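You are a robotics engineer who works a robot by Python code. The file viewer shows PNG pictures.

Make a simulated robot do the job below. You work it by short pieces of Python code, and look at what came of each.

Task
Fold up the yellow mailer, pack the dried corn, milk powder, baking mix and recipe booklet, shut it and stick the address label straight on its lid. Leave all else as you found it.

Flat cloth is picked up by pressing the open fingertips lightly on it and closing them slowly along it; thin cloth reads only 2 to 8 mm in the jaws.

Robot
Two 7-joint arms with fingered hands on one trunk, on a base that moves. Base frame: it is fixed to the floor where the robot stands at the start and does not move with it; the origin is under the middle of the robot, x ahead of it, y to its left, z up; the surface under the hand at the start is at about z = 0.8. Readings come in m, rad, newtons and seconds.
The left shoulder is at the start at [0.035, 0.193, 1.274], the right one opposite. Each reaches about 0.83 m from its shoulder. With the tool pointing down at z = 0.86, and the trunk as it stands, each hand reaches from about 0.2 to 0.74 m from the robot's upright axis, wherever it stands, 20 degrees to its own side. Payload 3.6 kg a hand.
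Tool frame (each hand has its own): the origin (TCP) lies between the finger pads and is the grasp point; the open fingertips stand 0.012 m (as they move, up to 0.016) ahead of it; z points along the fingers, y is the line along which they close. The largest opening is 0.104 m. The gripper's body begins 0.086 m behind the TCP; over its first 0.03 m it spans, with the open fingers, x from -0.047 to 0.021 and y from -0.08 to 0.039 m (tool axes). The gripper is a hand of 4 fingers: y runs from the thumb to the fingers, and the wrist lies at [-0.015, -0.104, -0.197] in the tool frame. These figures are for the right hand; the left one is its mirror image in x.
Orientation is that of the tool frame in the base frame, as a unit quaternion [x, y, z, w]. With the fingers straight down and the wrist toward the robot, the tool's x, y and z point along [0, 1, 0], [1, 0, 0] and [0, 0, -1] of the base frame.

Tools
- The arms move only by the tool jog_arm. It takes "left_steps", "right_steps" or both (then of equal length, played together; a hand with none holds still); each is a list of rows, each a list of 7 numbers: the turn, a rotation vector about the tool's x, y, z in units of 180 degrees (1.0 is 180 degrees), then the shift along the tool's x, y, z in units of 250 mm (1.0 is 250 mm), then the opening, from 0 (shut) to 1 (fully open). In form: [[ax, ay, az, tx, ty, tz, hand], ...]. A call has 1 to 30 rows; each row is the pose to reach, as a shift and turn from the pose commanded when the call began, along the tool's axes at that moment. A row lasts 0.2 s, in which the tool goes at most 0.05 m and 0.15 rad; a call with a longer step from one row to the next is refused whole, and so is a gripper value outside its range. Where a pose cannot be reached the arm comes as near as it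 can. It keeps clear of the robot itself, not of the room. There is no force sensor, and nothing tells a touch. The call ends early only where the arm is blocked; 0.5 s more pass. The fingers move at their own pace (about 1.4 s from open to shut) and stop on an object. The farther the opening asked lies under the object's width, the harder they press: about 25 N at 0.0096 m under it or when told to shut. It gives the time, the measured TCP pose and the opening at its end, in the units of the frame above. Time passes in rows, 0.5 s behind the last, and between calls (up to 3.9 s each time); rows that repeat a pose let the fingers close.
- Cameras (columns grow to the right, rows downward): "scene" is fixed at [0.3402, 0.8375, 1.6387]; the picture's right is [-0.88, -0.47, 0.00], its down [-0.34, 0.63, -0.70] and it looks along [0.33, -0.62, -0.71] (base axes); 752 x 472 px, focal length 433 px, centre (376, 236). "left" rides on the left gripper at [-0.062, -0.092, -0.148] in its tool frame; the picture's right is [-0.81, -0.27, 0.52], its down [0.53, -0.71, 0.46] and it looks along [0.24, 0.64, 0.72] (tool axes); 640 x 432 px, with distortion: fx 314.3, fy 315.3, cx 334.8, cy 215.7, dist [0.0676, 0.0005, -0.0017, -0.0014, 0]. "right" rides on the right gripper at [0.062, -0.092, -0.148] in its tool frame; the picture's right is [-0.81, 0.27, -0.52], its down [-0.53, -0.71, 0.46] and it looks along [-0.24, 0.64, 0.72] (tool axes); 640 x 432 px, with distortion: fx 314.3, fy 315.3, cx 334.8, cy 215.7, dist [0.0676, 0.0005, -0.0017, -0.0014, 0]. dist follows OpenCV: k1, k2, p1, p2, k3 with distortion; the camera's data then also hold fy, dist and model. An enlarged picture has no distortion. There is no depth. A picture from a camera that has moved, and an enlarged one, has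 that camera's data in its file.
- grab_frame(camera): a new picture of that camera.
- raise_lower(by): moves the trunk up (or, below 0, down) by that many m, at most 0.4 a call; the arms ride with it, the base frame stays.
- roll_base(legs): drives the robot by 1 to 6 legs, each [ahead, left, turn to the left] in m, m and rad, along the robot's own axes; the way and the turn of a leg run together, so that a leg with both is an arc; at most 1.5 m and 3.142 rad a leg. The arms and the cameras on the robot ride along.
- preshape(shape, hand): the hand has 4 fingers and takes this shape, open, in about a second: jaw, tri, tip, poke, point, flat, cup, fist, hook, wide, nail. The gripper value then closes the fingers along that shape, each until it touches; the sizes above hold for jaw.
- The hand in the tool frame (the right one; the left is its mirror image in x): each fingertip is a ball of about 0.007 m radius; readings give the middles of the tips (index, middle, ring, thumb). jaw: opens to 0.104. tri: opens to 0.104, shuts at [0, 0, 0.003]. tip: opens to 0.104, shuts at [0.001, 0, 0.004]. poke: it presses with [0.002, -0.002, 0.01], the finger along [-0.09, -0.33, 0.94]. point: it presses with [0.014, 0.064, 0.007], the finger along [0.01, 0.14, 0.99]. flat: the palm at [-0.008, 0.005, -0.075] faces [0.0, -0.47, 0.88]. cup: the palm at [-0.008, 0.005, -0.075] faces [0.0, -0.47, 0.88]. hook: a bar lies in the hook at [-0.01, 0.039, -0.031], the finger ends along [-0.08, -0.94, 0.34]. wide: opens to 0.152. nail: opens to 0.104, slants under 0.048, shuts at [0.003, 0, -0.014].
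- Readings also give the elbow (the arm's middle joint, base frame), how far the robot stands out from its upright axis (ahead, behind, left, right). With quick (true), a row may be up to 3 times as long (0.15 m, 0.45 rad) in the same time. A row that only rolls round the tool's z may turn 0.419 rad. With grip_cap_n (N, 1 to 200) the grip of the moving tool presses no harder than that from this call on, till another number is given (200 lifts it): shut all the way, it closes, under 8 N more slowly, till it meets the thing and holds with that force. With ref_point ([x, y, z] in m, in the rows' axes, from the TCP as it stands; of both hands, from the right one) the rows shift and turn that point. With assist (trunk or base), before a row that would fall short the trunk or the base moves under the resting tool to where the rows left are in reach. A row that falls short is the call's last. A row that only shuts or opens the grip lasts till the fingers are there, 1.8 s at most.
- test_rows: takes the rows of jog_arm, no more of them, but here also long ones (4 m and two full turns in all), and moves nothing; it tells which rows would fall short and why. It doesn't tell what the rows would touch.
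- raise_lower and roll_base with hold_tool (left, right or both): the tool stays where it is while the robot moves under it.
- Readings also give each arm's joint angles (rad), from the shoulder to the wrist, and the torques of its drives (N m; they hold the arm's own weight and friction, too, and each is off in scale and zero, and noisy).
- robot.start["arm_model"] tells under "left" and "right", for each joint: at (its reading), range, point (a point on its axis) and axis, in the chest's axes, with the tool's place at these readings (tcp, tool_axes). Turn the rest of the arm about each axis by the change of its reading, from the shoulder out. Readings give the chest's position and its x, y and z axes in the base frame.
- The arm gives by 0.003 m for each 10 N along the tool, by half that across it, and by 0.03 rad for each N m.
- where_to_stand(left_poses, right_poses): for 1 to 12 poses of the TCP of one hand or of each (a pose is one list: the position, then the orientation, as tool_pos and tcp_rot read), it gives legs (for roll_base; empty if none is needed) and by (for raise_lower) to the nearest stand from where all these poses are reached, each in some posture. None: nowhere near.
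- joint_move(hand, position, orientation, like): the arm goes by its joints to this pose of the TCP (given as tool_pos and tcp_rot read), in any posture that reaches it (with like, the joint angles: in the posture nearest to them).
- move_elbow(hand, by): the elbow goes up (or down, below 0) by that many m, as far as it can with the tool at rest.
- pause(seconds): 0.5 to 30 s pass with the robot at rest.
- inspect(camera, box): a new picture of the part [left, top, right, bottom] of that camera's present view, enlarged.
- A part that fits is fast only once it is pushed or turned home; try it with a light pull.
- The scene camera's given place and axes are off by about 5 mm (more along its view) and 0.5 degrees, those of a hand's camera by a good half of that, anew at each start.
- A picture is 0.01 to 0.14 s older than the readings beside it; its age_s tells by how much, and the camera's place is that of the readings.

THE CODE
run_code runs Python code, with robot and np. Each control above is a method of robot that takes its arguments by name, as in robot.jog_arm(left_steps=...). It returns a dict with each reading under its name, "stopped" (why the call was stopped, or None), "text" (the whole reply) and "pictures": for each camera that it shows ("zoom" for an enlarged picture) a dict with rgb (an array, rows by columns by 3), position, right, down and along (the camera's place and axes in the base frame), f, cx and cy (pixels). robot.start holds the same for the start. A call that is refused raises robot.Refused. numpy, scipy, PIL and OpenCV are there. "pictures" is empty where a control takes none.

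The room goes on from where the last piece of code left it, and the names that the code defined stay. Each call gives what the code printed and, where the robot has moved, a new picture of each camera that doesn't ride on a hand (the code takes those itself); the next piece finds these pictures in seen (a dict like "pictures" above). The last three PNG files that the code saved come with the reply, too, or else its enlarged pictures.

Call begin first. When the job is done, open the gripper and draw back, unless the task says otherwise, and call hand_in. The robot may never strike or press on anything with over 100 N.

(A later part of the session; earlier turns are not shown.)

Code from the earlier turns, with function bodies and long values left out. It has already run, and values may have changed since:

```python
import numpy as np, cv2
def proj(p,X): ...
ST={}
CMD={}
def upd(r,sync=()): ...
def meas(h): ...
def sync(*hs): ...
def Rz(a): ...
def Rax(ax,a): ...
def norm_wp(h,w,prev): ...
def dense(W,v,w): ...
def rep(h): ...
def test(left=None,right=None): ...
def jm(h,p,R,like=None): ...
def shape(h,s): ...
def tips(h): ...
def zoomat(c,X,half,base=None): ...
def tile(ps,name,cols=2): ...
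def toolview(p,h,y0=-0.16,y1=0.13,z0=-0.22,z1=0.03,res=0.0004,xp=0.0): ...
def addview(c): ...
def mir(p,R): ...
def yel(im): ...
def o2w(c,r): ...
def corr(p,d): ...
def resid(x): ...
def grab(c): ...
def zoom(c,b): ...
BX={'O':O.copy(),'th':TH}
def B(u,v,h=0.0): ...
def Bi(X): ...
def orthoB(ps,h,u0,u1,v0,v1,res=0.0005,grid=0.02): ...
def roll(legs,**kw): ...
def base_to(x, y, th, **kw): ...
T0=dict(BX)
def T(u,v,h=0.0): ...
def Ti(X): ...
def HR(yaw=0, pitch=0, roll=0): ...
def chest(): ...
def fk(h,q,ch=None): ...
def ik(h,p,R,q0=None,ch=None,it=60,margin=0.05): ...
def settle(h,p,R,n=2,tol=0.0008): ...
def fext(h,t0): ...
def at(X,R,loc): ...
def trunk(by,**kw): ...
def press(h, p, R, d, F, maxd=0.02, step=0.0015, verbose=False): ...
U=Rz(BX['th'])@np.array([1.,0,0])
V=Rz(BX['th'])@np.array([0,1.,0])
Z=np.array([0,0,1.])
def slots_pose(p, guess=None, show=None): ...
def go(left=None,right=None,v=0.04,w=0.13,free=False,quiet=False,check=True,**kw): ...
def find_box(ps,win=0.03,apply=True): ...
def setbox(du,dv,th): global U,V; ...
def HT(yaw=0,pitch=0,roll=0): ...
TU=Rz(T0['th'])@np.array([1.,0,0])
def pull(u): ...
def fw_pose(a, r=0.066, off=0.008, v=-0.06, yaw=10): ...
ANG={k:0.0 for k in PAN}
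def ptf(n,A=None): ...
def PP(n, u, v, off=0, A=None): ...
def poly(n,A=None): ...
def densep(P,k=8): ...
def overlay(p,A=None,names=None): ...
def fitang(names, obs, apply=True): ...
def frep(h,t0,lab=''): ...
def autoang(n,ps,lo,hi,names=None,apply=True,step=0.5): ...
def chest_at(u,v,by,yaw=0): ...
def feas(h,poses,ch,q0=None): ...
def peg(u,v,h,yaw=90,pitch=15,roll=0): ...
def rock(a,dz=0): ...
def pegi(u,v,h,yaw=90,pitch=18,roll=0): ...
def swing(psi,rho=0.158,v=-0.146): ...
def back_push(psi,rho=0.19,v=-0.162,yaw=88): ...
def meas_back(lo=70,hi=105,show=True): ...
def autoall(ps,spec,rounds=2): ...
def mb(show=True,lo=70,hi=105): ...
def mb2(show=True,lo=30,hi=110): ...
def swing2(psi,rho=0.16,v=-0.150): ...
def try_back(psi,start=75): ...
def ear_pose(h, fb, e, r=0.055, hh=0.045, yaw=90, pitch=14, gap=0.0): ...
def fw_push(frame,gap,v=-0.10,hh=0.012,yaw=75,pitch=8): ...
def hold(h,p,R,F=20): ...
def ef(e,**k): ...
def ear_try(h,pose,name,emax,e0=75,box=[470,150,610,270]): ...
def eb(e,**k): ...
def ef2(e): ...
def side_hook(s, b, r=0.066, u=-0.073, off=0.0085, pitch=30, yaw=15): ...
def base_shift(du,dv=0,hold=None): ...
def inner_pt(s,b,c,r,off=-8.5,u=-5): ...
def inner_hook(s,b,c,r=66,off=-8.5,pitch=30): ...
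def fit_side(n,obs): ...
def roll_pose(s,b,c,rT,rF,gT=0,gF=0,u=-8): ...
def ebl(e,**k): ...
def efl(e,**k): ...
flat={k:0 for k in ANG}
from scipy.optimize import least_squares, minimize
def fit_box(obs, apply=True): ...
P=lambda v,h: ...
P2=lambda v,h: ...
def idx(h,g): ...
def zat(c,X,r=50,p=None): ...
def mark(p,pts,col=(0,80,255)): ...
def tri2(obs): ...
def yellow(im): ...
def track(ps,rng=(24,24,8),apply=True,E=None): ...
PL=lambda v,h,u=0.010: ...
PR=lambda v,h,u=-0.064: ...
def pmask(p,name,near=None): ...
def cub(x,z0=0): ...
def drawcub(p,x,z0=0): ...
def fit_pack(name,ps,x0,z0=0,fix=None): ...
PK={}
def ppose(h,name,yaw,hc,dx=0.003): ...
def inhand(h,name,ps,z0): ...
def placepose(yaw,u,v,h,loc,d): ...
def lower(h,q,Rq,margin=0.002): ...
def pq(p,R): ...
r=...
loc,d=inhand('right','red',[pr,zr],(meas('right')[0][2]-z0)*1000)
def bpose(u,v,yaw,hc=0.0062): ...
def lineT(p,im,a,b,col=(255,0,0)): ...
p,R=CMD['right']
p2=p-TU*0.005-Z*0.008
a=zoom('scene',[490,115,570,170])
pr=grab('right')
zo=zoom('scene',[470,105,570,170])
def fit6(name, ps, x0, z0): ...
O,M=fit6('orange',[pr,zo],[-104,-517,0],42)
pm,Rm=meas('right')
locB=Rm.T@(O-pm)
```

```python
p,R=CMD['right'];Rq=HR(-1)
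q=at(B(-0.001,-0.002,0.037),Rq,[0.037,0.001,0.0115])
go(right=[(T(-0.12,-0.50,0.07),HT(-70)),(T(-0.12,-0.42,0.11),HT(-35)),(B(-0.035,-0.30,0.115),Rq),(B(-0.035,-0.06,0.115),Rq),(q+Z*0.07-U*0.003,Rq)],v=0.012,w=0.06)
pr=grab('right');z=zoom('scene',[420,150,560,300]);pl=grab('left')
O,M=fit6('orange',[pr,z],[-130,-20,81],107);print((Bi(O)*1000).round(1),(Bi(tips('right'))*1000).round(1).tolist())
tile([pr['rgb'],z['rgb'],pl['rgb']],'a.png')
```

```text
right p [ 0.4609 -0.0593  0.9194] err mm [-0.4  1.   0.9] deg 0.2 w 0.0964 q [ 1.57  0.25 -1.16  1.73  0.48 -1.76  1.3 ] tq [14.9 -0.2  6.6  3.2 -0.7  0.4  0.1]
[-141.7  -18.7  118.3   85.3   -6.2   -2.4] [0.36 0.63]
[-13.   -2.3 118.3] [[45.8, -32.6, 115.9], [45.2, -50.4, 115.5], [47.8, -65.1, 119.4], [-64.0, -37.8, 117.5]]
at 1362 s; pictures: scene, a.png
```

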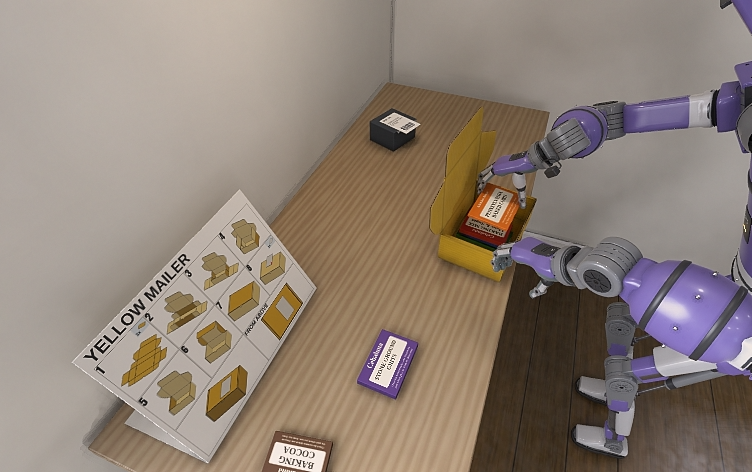

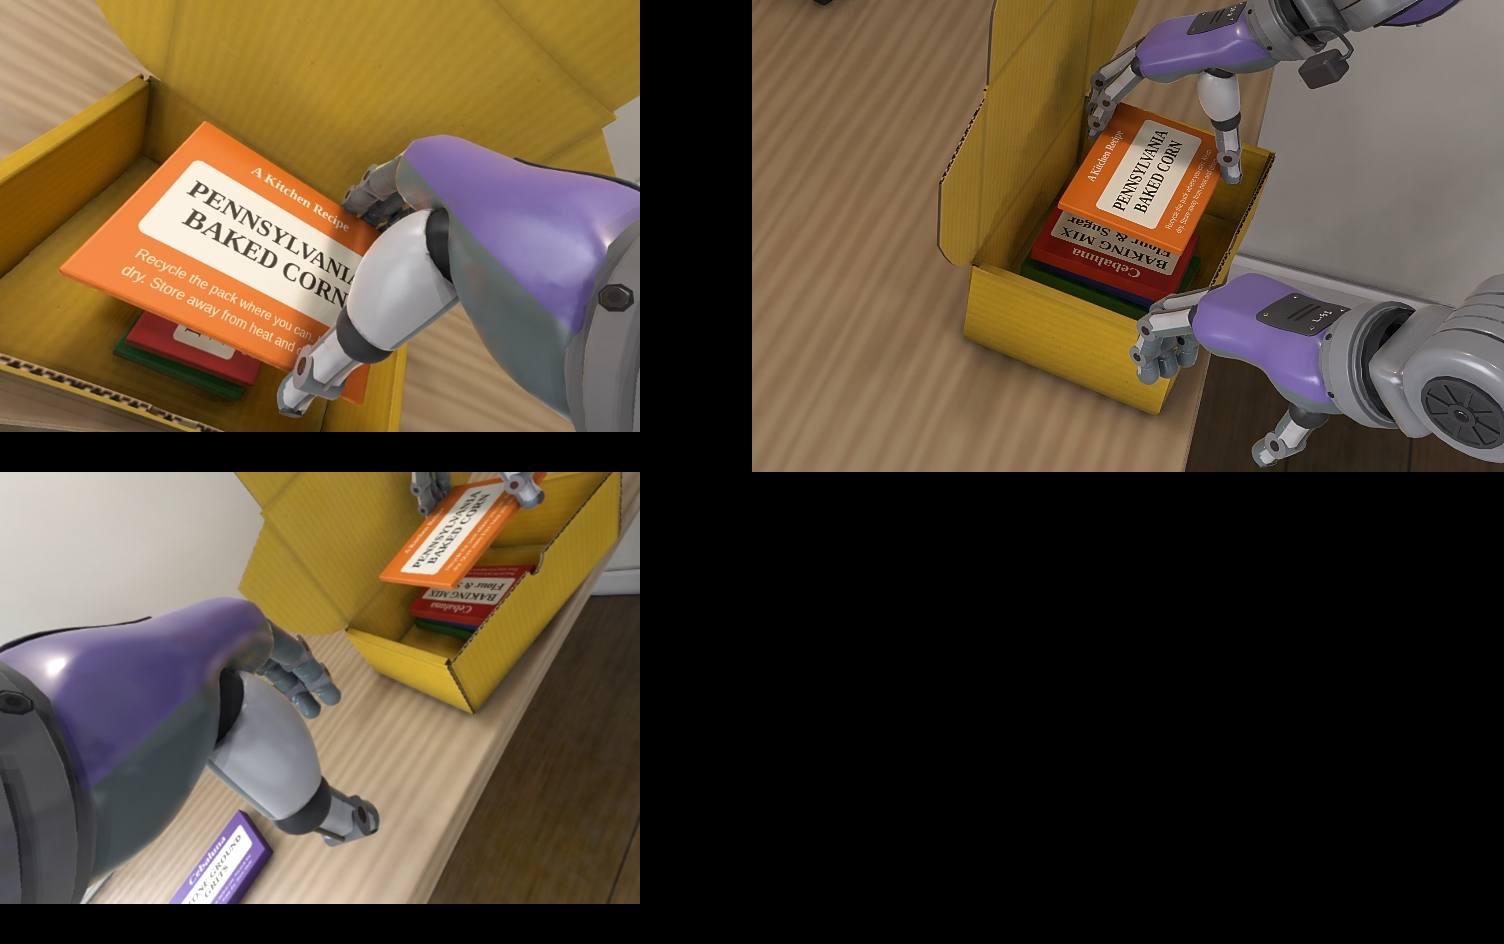

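```python
p,R=CMD['right'];R2=Rz(-2)@R
p1=p+U*0.008
go(right=[(p1,R2),(p1-Z*0.04,R2)],v=0.008,quiet=True);settle('right',p1-Z*0.055,R2)
print((Bi(tips('right'))*1000).round(1).tolist());t0=np.array(ST['right_joint torques'])
dz=Bi(tips('right'))[:,2].min()-0.0465;p2=p1-Z*(0.055+dz)
go(right=[(p2,R2)],v=0.003);print((Bi(tips('right'))*1000).round(1).tolist(),fext('right',t0).round(1))
a=zoom('scene',[420,150,560,300])
go(right=[(p2,R2,g) for g in(0.6,0.64,0.68,0.71,0.71,0.71)],quiet=True)
b=zoom('scene',[420,150,560,300])
go(right=[(p2+Z*0.03,R2,0.70),(p2+Z*0.08-U*0.004,R2,0.6),(B(-0.07,-0.10,0.16),HR(25,5),0.5)],v=0.015,grip_cap_n=200)
tile([a['rgb'],b['rgb'],zoom('scene',[420,150,560,300])['rgb'],grab('right')['rgb']],'a.png')
```

```text
[[55.7, -34.9, 61.2], [54.3, -52.9, 59.9], [54.4, -67.8, 63.6], [-55.7, -35.2, 61.8]]
right p [ 0.4699 -0.0623  0.8529] err mm [ 0.6 -1.7  2.8] deg 0.7 w 0.0964 q [ 1.48  0.25 -1.24  1.62  0.36 -1.62  1.35] tq [11.   0.8  4.2  1.8  0.1  0.  -0.1]
[[55.3, -37.3, 50.8], [53.8, -55.2, 49.4], [53.7, -70.1, 53.0], [-54.8, -37.9, 50.1]] [0.1 0.6 7.2]
right p [ 0.3943 -0.1208  0.9572] err mm [-0.8 -1.5 -2.8] deg 0.4 w 0.0757 q [ 1.52  0.62 -1.09  2.23  0.64 -1.6   1.03] tq [12.6  1.7  6.2  1.7 -0.5  0.4  0. ]
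at 1376 s; pictures: scene, a.png
```

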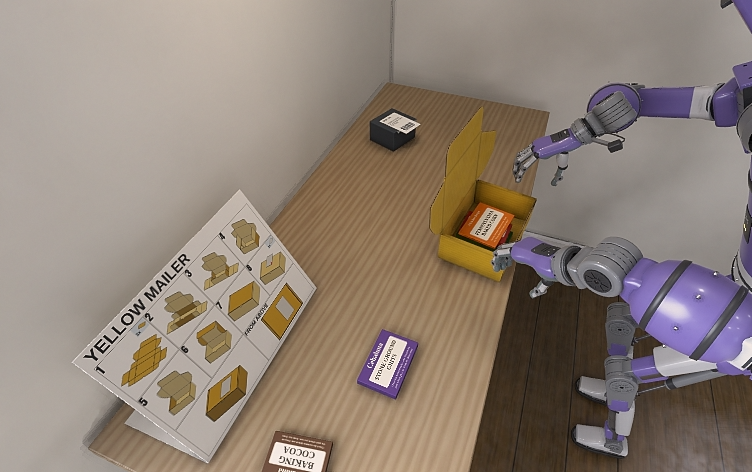

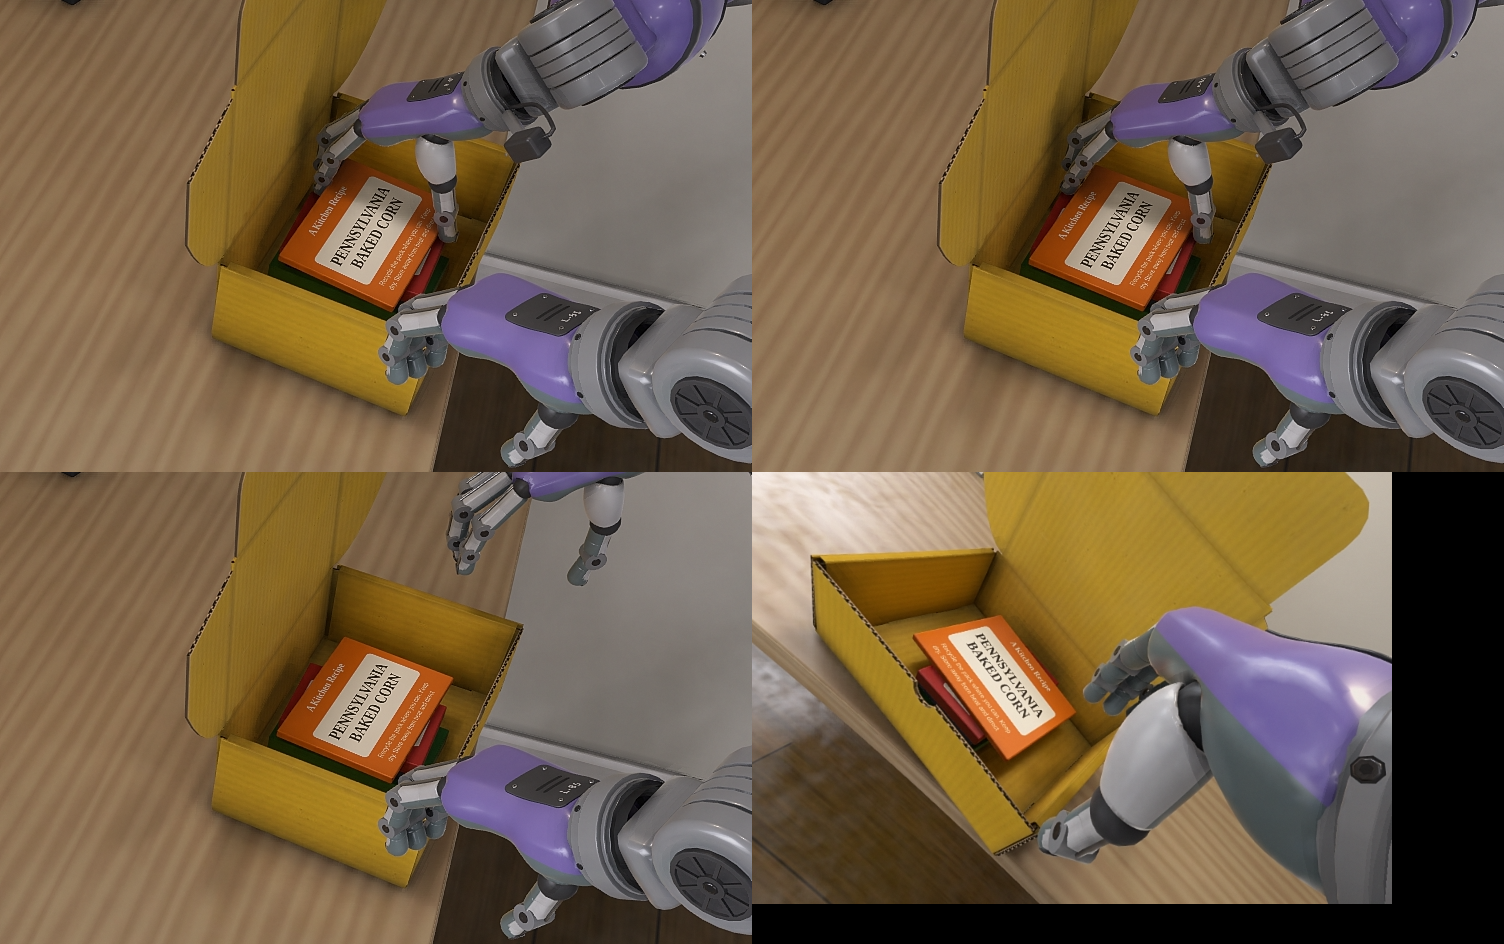

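```python
go(right=[(B(-0.13,-0.24,0.20),HR(30,10),0.5)],left=[(B(-0.13,0.27,0.20),HR(-30,10),0.6)],v=0.03)
shape('right','jaw')
x0,y0,t0_=ST['robot x, y, heading'];tg=B(-0.53,0,0);d=Rz(-np.degrees(t0_))@np.array([tg[0]-x0,tg[1]-y0,0])
r=upd(robot.roll_base(legs=[[float(d[0]),float(d[1]),0],[0,0,float(np.radians(BX['th'])-t0_)]],hold_tool='both'),[]);print(r['stopped'],Bi(np.r_[ST['robot x, y, heading'][:2],0.8]),np.degrees(ST['robot x, y, heading'][2])-BX['th'])
sync('left','right')
z=zoom('scene',[400,95,580,295]);pl=grab('left');pr=grab('right')
track([z,pl,pr],rng=(4,4,2))
ANG.update(sideR=90,spR=88,inR=92)
for n,lo,hi in(('back',82,94),('lid',-10,10),('dustR',-5,30),('dustL',-15,20),('tuck',-15,20)):
    autoang(n,[z,pl,pr],lo,hi,names={'back':['back','lid'],'lid':['lid','tuck']}.get(n))
N2=['front','back','lid','tuck','dustL','dustR','sideL','sideR']
tile([overlay(z,{},N2),overlay(pr,{},N2),overlay(pl,{},N2),zoom('scene',[465,175,545,235])['rgb']],'a.png')
flat={k:0 for k in ANG}
for n in('lid','dustL','tuck','front'): print(n,(Bi(poly(n,flat))[:,:2]*1000).round(1).tolist())
```

```text
Traceback (most recent call last):
  File "code163", line 1, in <module>
    go(right=[(B(-0.13,-0.24,0.20),HR(30,10),0.5)],left=[(B(-0.13,0.27,0.20),HR(-30,10),0.6)],v=0.03)
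    ~~^^^^^^^^^^^^^^^^^^^^^^^^^^^^^^^^^^^^^^^^^^^^^^^^^^^^^^^^^^^^^^^^^^^^^^^^^^^^^^^^^^^^^^^^^^^^^^^
  File "code26", line 10, in go
    if 'fall short' in t: raise RuntimeError('NOT MOVED (%d rows): '%len(idx)+t.split('\n'+'left fingertips')[0].split('\nright fingertips')[0])
                          ^^^^^^^^^^^^^^^^^^^^^^^^^^^^^^^^^^^^^^^^^^^^^^^^^^^^^^^^^^^^^^^^^^^^^^^^^^^^^^^^^^^^^^^^^^^^^^^^^^^^^^^^^^^^^^^^^^^^^^
RuntimeError: NOT MOVED (6 rows): right hand would fall short: row 4, 5, 6 (row 4: joint 4 at its end (1 is at the shoulder); short by 0.005 m and 0.0 rad; the last pose is in reach with the trunk moved by 0.1 m; with assist the robot looks for a place from which the rows are in reach)
at 1376 s; pictures: scene
```

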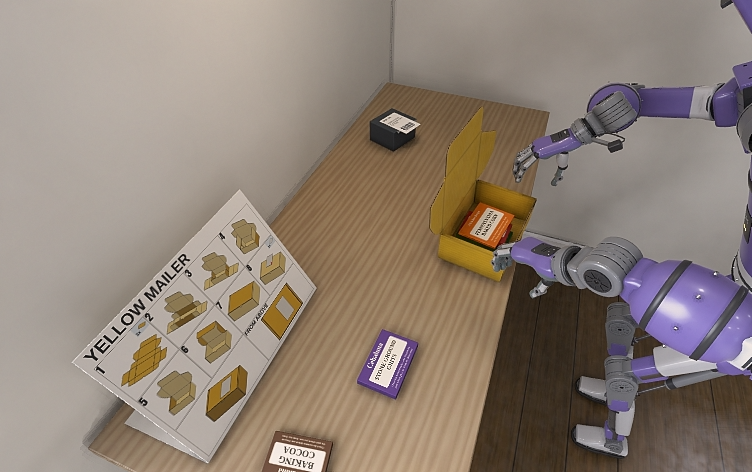

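```python
trunk(0.09);sync('left','right');print(Bi(meas('left')[0]),Bi(meas('right')[0]))
go(right=[(B(-0.10,-0.25,0.22),HR(40,0),0.5)],left=[(B(-0.10,0.27,0.22),HR(-40,0),0.6)],v=0.03)
shape('right','jaw')
x0,y0,t0_=ST['robot x, y, heading'];tg=B(-0.53,0,0);d=Rz(-np.degrees(t0_))@np.array([tg[0]-x0,tg[1]-y0,0])
r=upd(robot.roll_base(legs=[[float(d[0]),float(d[1]),0],[0,0,float(np.radians(BX['th'])-t0_)]],hold_tool='both'),[]);print(r['stopped'],Bi(np.r_[ST['robot x, y, heading'][:2],0.8]),np.degrees(ST['robot x, y, heading'][2])-BX['th'])
sync('left','right')
z=zoom('scene',[400,95,580,295]);pl=grab('left');pr=grab('right')
track([z,pl,pr],rng=(4,4,2))
ANG.update(sideR=90,spR=88,inR=92)
for n,lo,hi in(('back',82,94),('lid',-10,10),('dustR',-5,30),('dustL',-15,20),('tuck',-15,20)):
    autoang(n,[z,pl,pr],lo,hi,names={'back':['back','lid'],'lid':['lid','tuck']}.get(n))
N2=['front','back','lid','tuck','dustL','dustR','sideL','sideR']
tile([overlay(z,{},N2),overlay(pr,{},N2),overlay(pl,{},N2),zoom('scene',[465,175,545,235])['rgb']],'a.png')
flat={k:0 for k in ANG}
for n in('lid','dustL','tuck','front'): print(n,(Bi(poly(n,flat))[:,:2]*1000).round(1).tolist())
```

```text
None [-0.496, 0.04] [-0.5342 -0.1317  0.4775]
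[-0.1293  0.2406  0.259 ] [-0.0703 -0.101   0.2476]
left p [0.3763 0.2521 1.0217] err mm [-0.2  0.7  1.7] deg 0.5 w 0.0643 q [ 1.11  1.13 -0.72  1.54  1.64 -1.17 -0.64] tq [10.1  7.7  9.   2.2  0.6  0.4  0.1]
right p [ 0.3611 -0.2678  1.0206] err mm [0.6 0.5 0.6] deg 0.3 w 0.0762 q [ 0.82  0.98 -0.54  2.21  1.   -1.31  0.32] tq [10.1  7.1  5.8  1.9 -0.2  0.7  0.1]
right jaw 0.0984 [[0.0065, 0.0582, 0.0033], [-0.0107, 0.0587, 0.0038], [-0.0269, 0.0594, -0.0007], [-0.0005, -0.0593, 0.0019]]
None [-0.5337 -0.0022  0.    ] -0.23860472497048235
track [ 1.6 -1.1  0.2] score 458 -> table frame [-127.1  -19.6    0. ] -8.34
back angle 86.5 contrast 1.37
lid angle 0.5 contrast 2.13
dustR angle 18.5 contrast 2.07
dustL angle 2.0 contrast 1.82
tuck angle 0.5 contrast 2.61
lid [[163.0, -115.0], [323.0, -115.0], [323.0, 115.0], [163.0, 115.0]]
dustL [[166.0, 115.0], [168.0, 128.0], [175.0, 142.0], [195.0, 163.0], [233.0, 187.0], [291.0, 187.0], [317.0, 115.0]]
tuck [[323.0, -111.0], [380.0, -111.0], [393.0, -105.0], [398.0, -92.0], [398.0, 92.0], [393.0, 105.0], [380.0, 111.0], [323.0, 111.0]]
front [[-82.0, -123.0], [-162.5, -123.0], [-162.5, -11.0], [-152.0, -0.0], [-162.5, 11.0], [-162.5, 123.0], [-82.0, 123.0]]
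at 1385 s; pictures: scene, a.png
```

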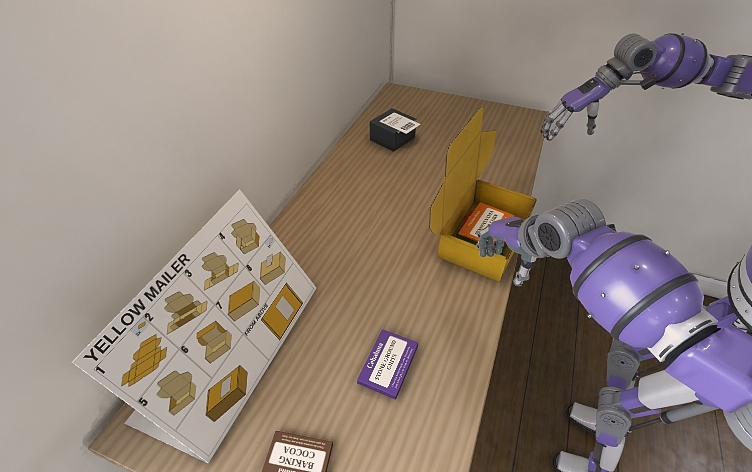

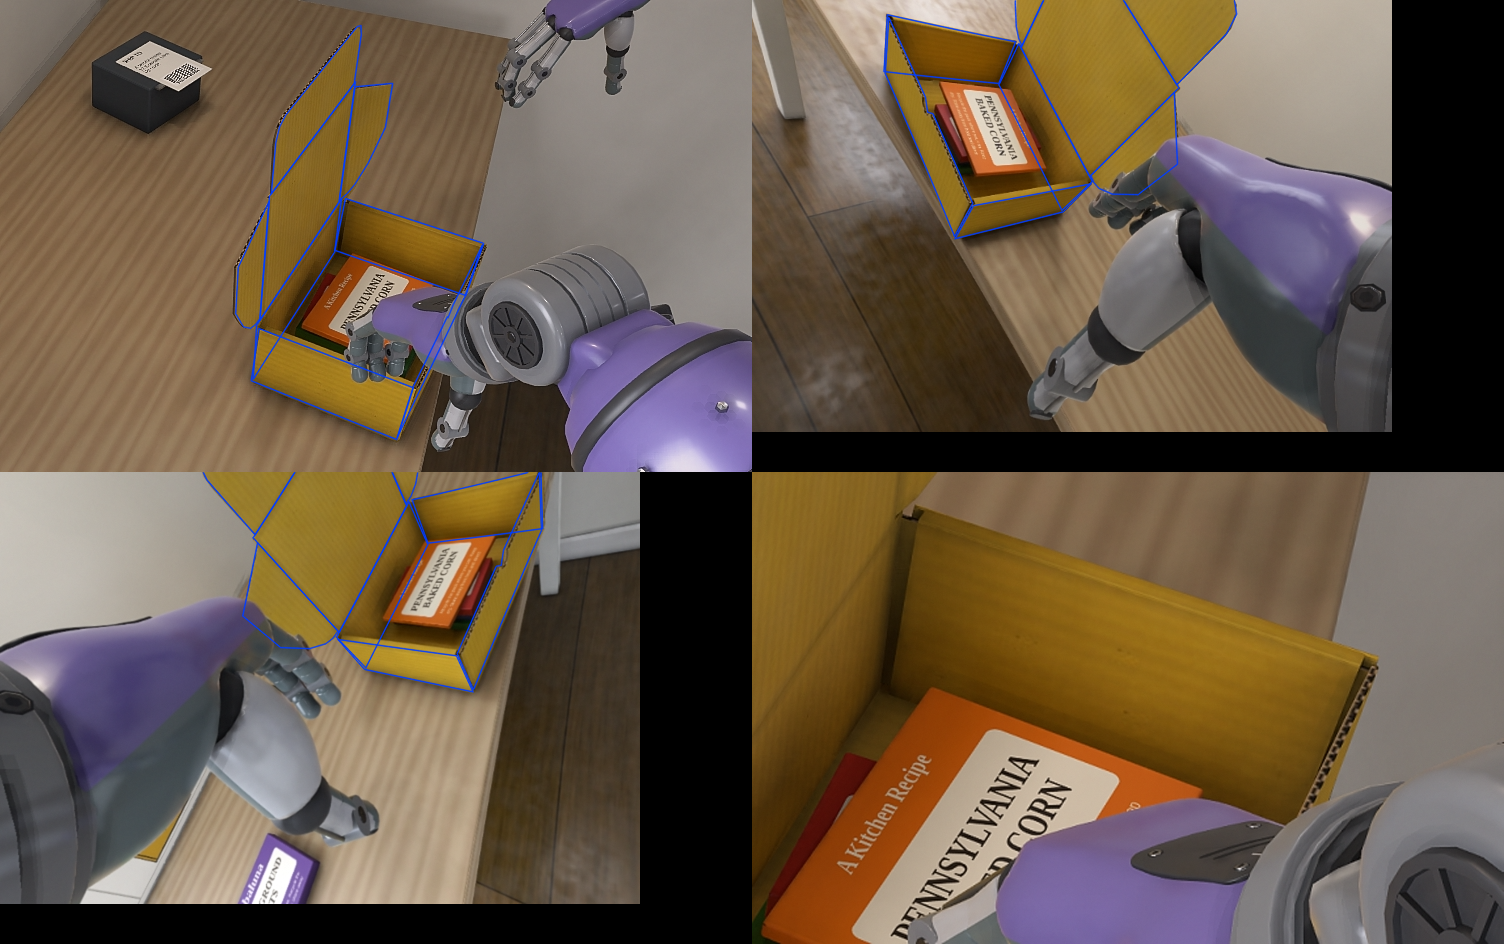

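```python
def hold_tuck(h,r=22,v=0,pitch=5):
    R=HR(0,pitch);return at(PP('tuck',323+r,v,0),R,[0,0,0.003]),R
def dust_peg(s,phi,r=56,sl=105,off=-8.4,yaw=50,pitch=15):
    n='dust'+('L' if s>0 else 'R');h='left' if s>0 else 'right';R=HR(-s*yaw,pitch)
    return at(PP(n,163+sl,s*(115+r),off,{n:phi}),R,idx(h,1.0)),R,1.0
p,R=hold_tuck('left');print(Bi(p))
q,Rq,g=dust_peg(-1,16,off=-22);print(Bi(q))
go(left=[(B(-0.06,0.20,0.33),HR(-20,5),0.45),(p+Z*0.085,R,0.45)],right=[(B(-0.02,-0.28,0.25),Rq,1.0),(q+Z*0.06-V*0.02,Rq,1.0)],v=0.03)
go(left=[(p,R,0.45)],right=[(q,Rq,1.0)],v=0.012)
settle('left',p,R)
go(left=[(p,R,g) for g in(0.3,0.2,0.12,0.06,0,0,0)],grip_cap_n=25)
print((Bi(tips('left'))*1000).round(1).tolist(),(Bi(tips('right'))*1000).round(1).tolist())
z=zoom('scene',[400,40,600,295]);pl=grab('left');pr=grab('right')
tile([overlay(z,{},N2),overlay(pr,{},N2),overlay(pl,{},N2)],'a.png')
```

```text
[ 0.0955 -0.      0.2672]
[ 0.0651 -0.2231  0.1751]
left p [ 0.5633 -0.0242  1.1536] err mm [-1.9  1.   1.4] deg 0.2 w 0.0479 q [ 1.65  0.18 -1.    1.32  0.61 -1.57  0.87] tq [15.6 -0.3  7.5  2.8 -0.3  0.4  0.1]
right p [ 0.5281 -0.2681  1.0354] err mm [-0.2 -0.7  0.3] deg 0.3 w 0.0982 q [ 1.13  0.72 -0.48  1.27  1.48 -1.19 -0.77] tq [14.1  6.1  5.2  4.2  0.5  0.8  0.1]
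left p [ 0.5644 -0.0252  1.0663] err mm [-0.8  0.  -0.9] deg 0.3 w 0.0479 q [ 1.51  0.21 -1.08  1.35  0.53 -1.44  0.93] tq [15.5 -0.9  7.8  2.8 -0.3  0.4  0. ]
right p [ 0.5281 -0.2479  0.975 ] err mm [-0.7 -0.5 -0.1] deg 0.3 w 0.0982 q [ 1.04  0.66 -0.49  1.24  1.46 -1.08 -0.84] tq [14.5  6.3  5.2  4.5  0.6  0.6  0.1]
left p [ 0.5649 -0.0251  1.0664] err mm [-0.3  0.1 -0.8] deg 0.4 w 0.005 q [ 1.51  0.21 -1.08  1.35  0.53 -1.44  0.93] tq [15.6 -0.3  8.3  3.1 -0.4  0.3  0.1]
[[101.5, -2.2, 265.5], [102.3, 10.2, 263.6], [102.3, 26.7, 267.4], [90.3, 0.1, 264.6]] [[95.4, -177.0, 187.4], [110.1, -186.0, 186.7], [121.5, -196.9, 191.3], [28.5, -267.7, 158.0]]
at 1395 s; pictures: scene, a.png
```

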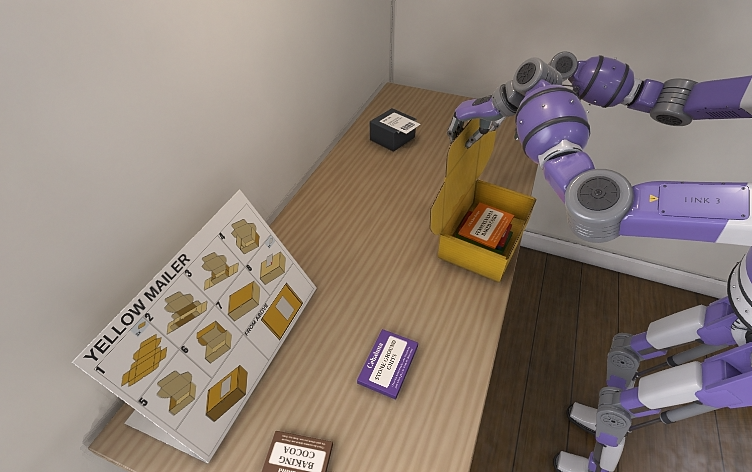

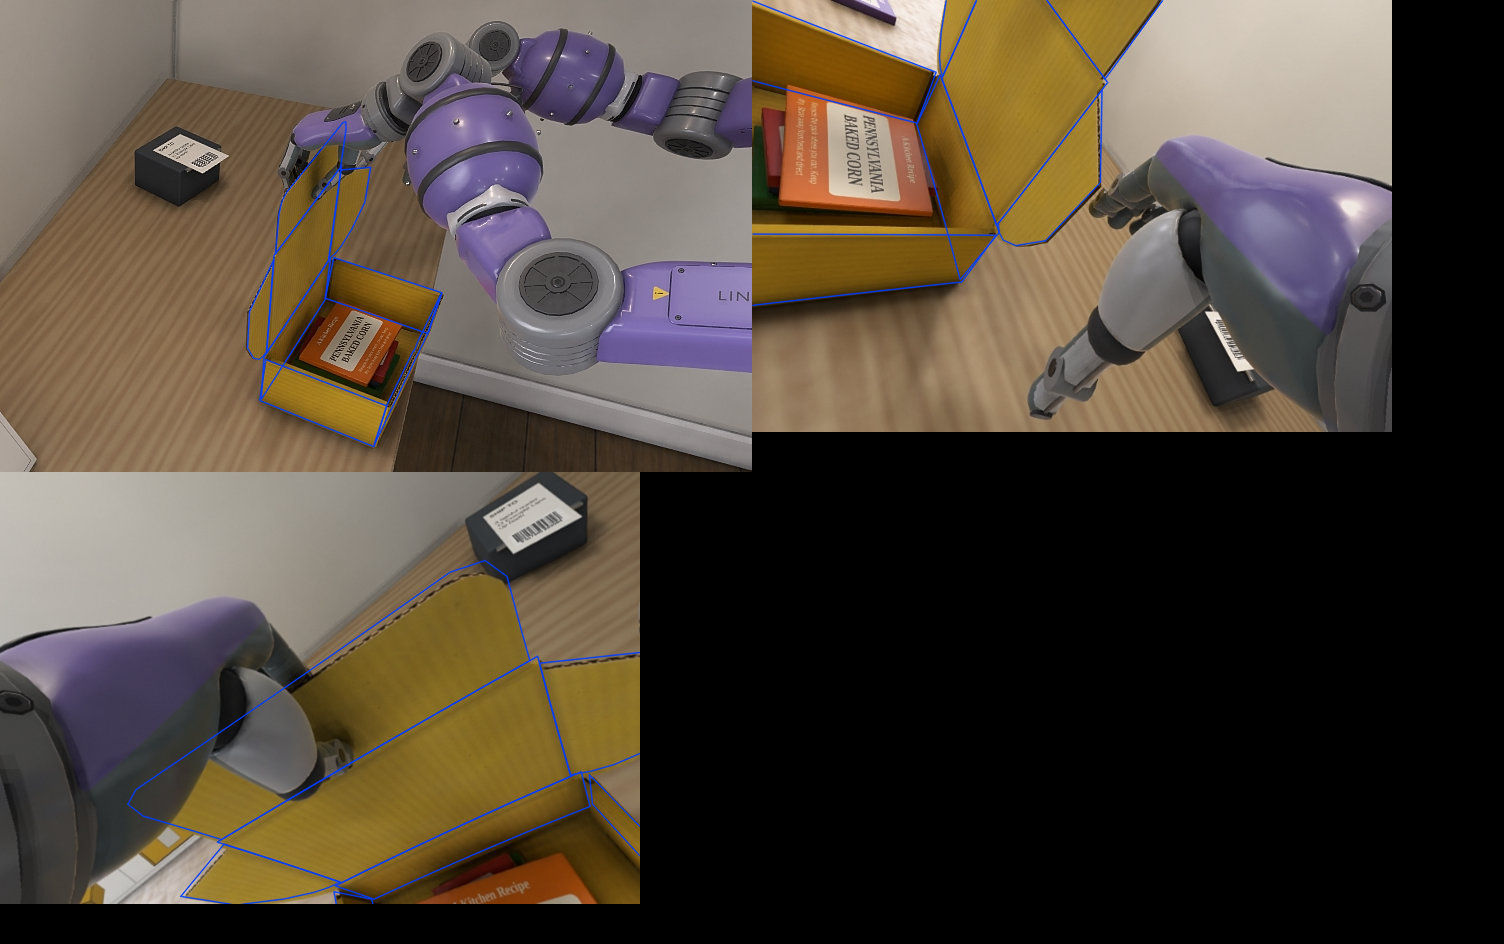

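```python
def look(names=None,sc=[400,40,600,295],file='a.png'):
    global z,pl,pr
    z=zoom('scene',sc);pl=grab('left');pr=grab('right');n=names or N2
    tile([overlay(z,{},n),overlay(pr,{},n),overlay(pl,{},n)],file)
go(right=[dust_peg(-1,ph) for ph in np.arange(18,66,8)]+[dust_peg(-1,65)],v=0.007)
ANG['dustR']=65
look()
```

```text
right p [ 0.4769 -0.2199  0.977 ] err mm [ 0.1 -2.5 -0.9] deg 0.1 w 0.1002 q [ 0.87  0.76 -0.47  1.57  1.39 -1.03 -0.61] tq [12.8  5.8  5.2  4.4  0.9  0.6  0. ]
at 1398 s; pictures: scene, a.png
```

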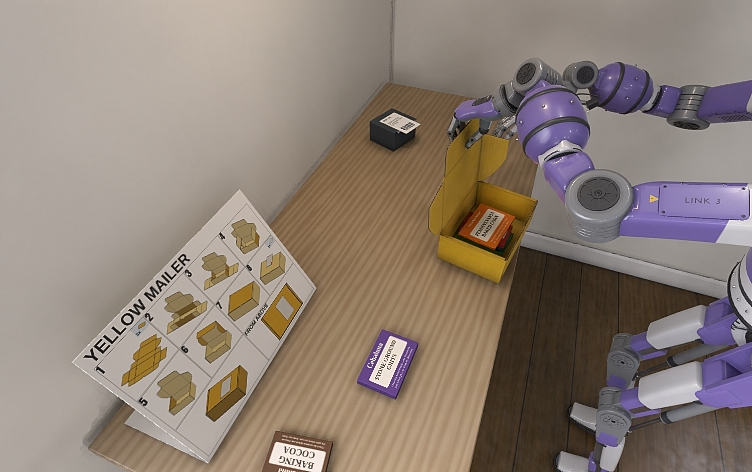

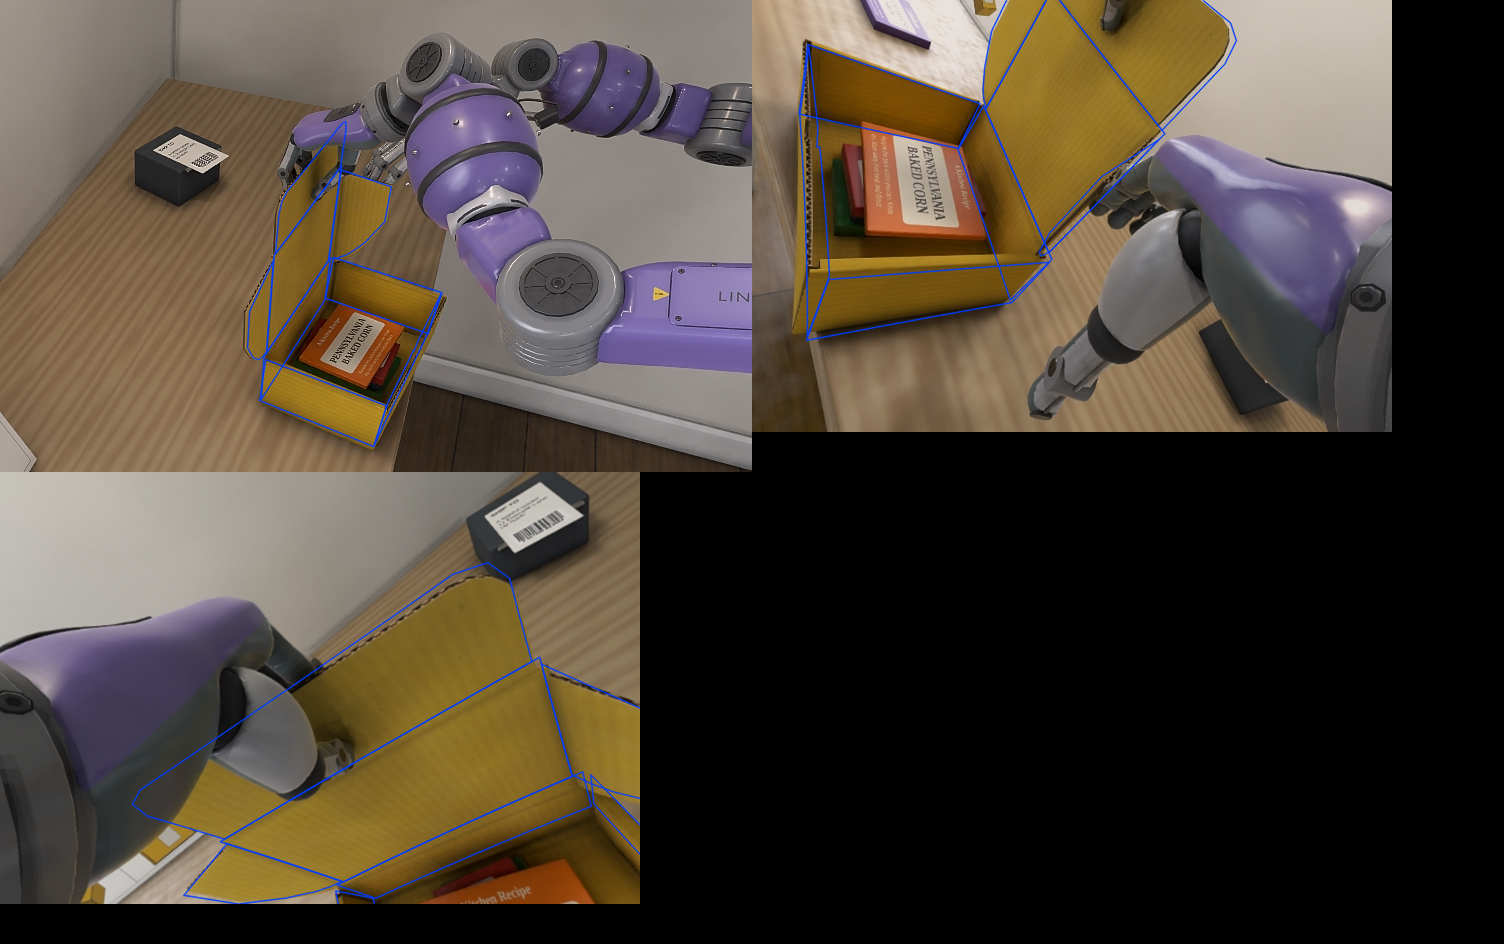

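```python
track([z,pr],rng=(4,4,2))
go(right=[dust_peg(-1,ph) for ph in (72,80,88,96,104,112)],v=0.007)
ANG['dustR']=112
look(file='b.png');autoang('dustR',[z,pl,pr],90,130)
go(right=[dust_peg(-1,ph) for ph in (104,96,88,80,70,60)],v=0.01)
look();autoang('dustR',[z,pl,pr],55,110)
```

```text
track [-3.3  4.7 -1.4] score 337 -> table frame [-129.6  -14.5    0. ] -9.71
right p [ 0.4625 -0.1687  0.9786] err mm [-0.9 -0.8  0.3] deg 0.3 w 0.1007 q [ 0.85  0.74 -0.54  1.72  1.23 -0.98 -0.4 ] tq [11.5  5.3  5.9  5.   0.7  1.   0.1]
dustR angle 104.0 contrast 3.01
right p [ 0.4708 -0.2185  0.979 ] err mm [-0.8 -1.6  1.3] deg 0.2 w 0.103 q [ 0.85  0.79 -0.49  1.61  1.38 -0.99 -0.56] tq [12.   7.4  5.9  3.5  0.4  0.8  0. ]
dustR angle 68.5 contrast 2.32
at 1403 s; pictures: scene, b.png, a.png
```

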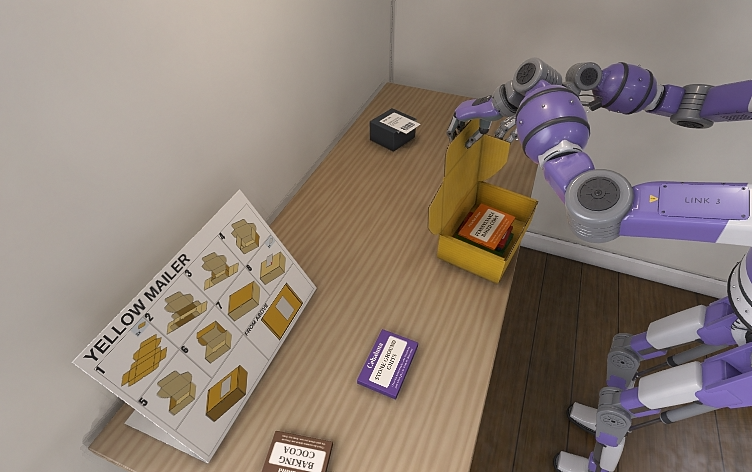

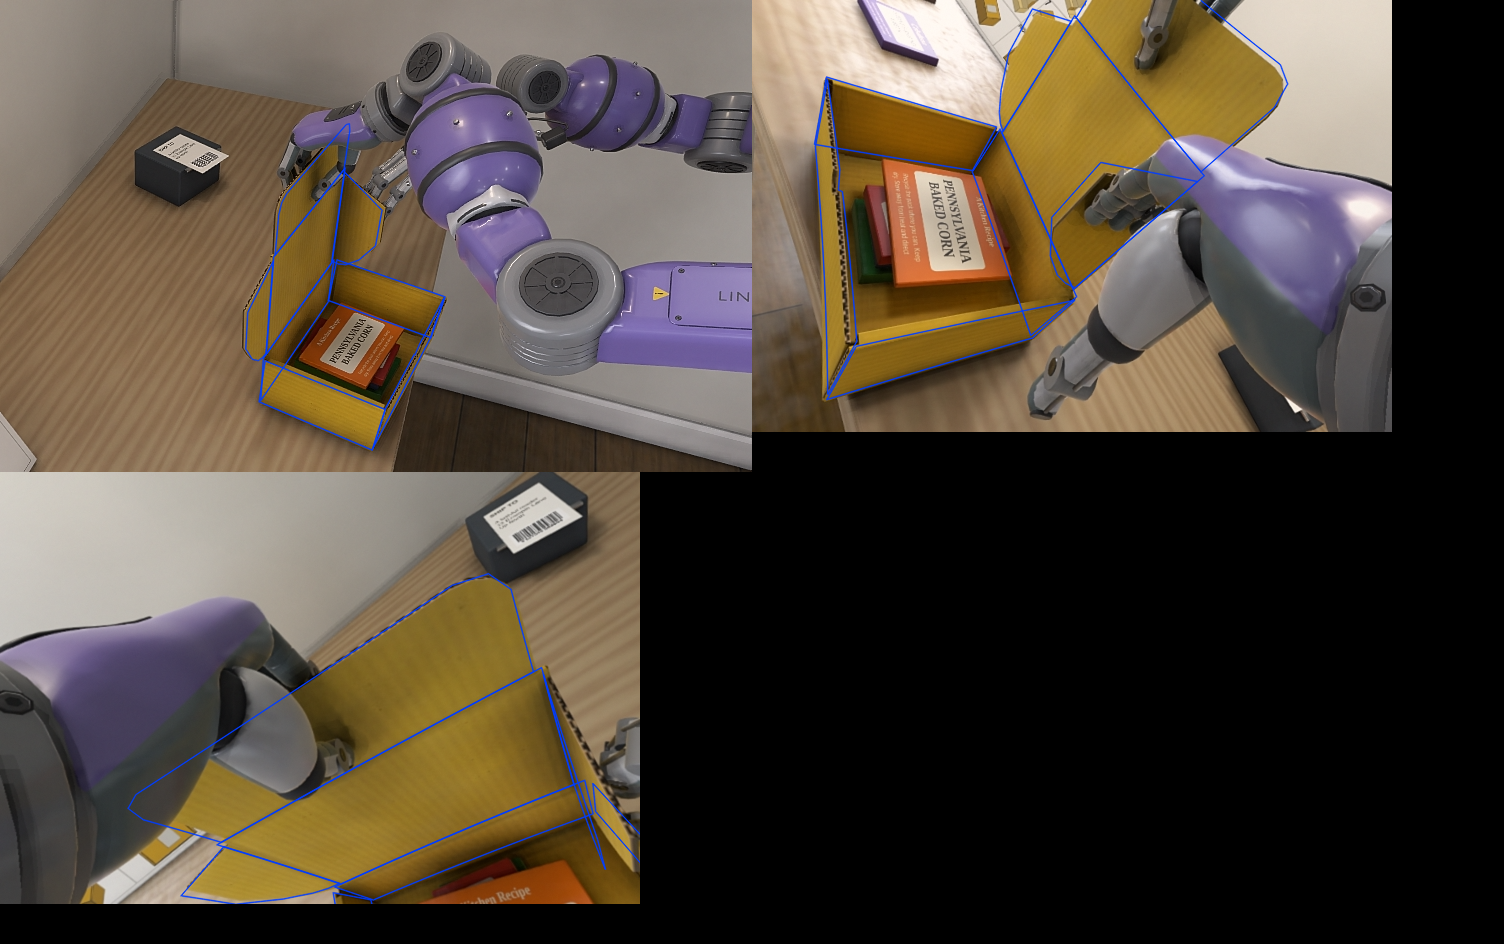

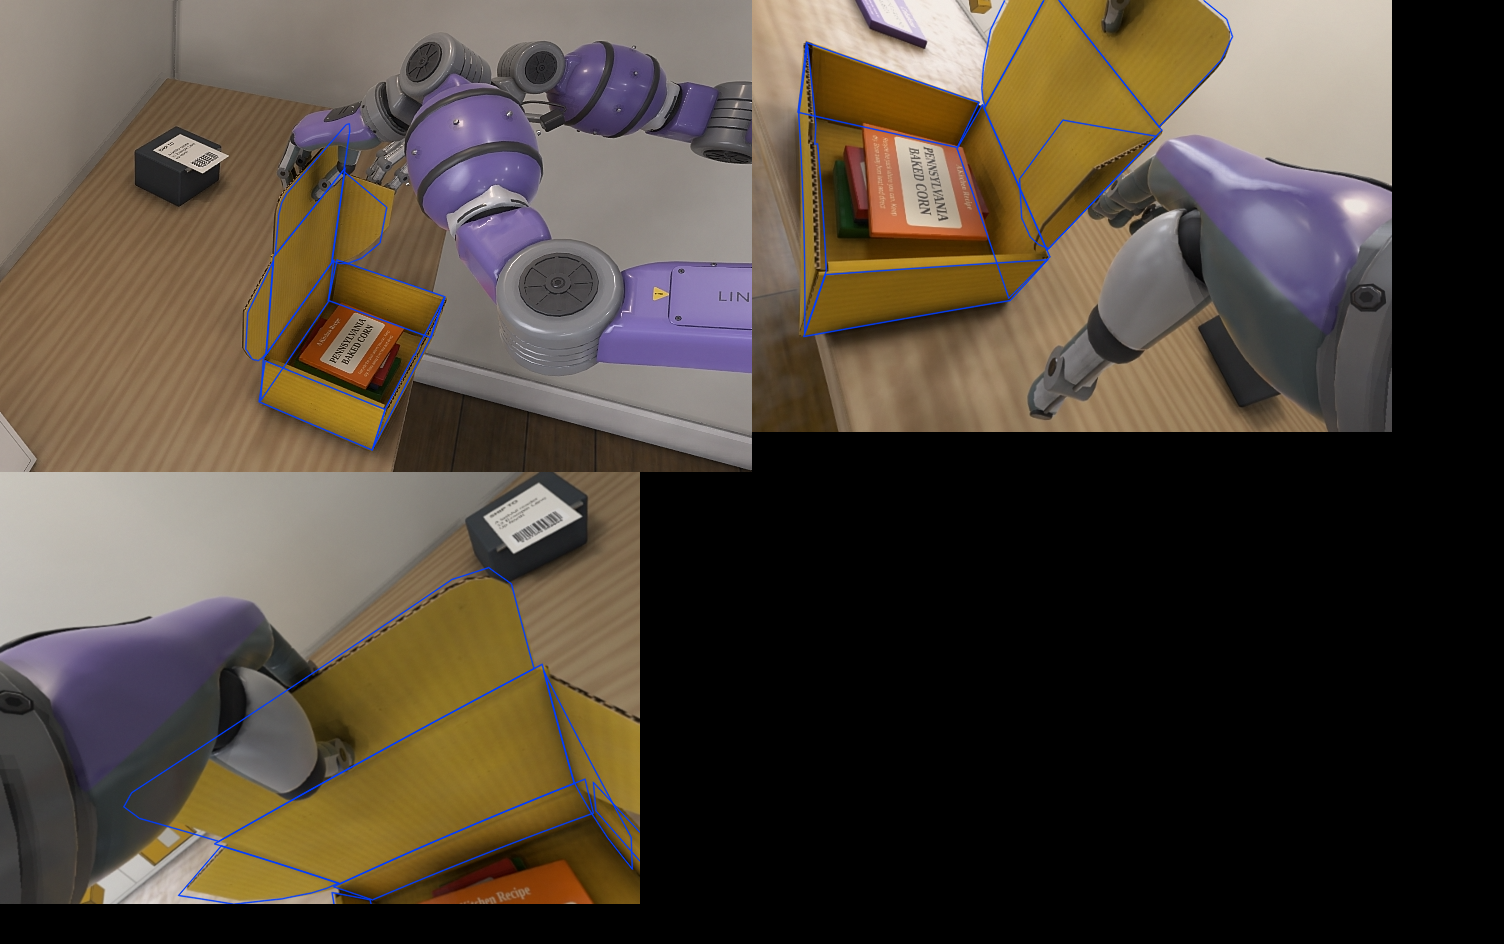

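```python
p,R=CMD['left'];q,Rq=CMD['right']
go(right=[(q-V*0.03+Z*0.02,Rq,1.0),(B(-0.04,-0.27,0.30),HR(30,5),0.45)],v=0.025)
go(left=[(p,R,g) for g in(0.1,0.2,0.3,0.45)],grip_cap_n=200,quiet=True)
go(left=[(p+Z*0.085,R,0.45)],v=0.015,quiet=True)
q,Rq,g=dust_peg(1,2,off=-22)
go(left=[(B(0.05,0.15,0.35),HR(-25,10),0.7),(q+Z*0.075+V*0.02,Rq,1.0)],v=0.03)
look()
track([z,pl,pr],rng=(4,4,2))
for n,lo,hi in(('back',82,94),('lid',-10,10),('tuck',-15,20),('dustR',50,90),('dustL',-15,20)):
    autoang(n,[z,pl,pr],lo,hi,names={'back':['back','lid'],'lid':['lid','tuck']}.get(n))
look()
```

```text
right p [ 0.4113 -0.2858  1.1001] err mm [-1.7 -0.3  0.1] deg 0.4 w 0.0644 q [ 0.96  1.08 -0.39  1.98  1.26 -1.29  0.1 ] tq [10.6  8.4  6.4  1.4 -0.1  0.8  0.1]
left p [0.557  0.2167 1.0519] err mm [-1.  -1.1  2.5] deg 0.4 w 0.0977 q [ 1.26  0.75 -0.65  1.19  1.6  -1.14 -0.79] tq [13.7  4.1  7.6  3.6  0.7  0.4  0.1]
track [-0.6 -0.6 -0.5] score 255 -> table frame [-130.4  -15.     0. ] -10.17
back angle 85.5 contrast 1.72
lid angle 1.0 contrast 2.76
tuck angle 1.0 contrast 3.88
dustR angle 69.5 contrast 1.86
dustL angle -1.0 contrast 2.17
at 1417 s; pictures: scene, a.png
```

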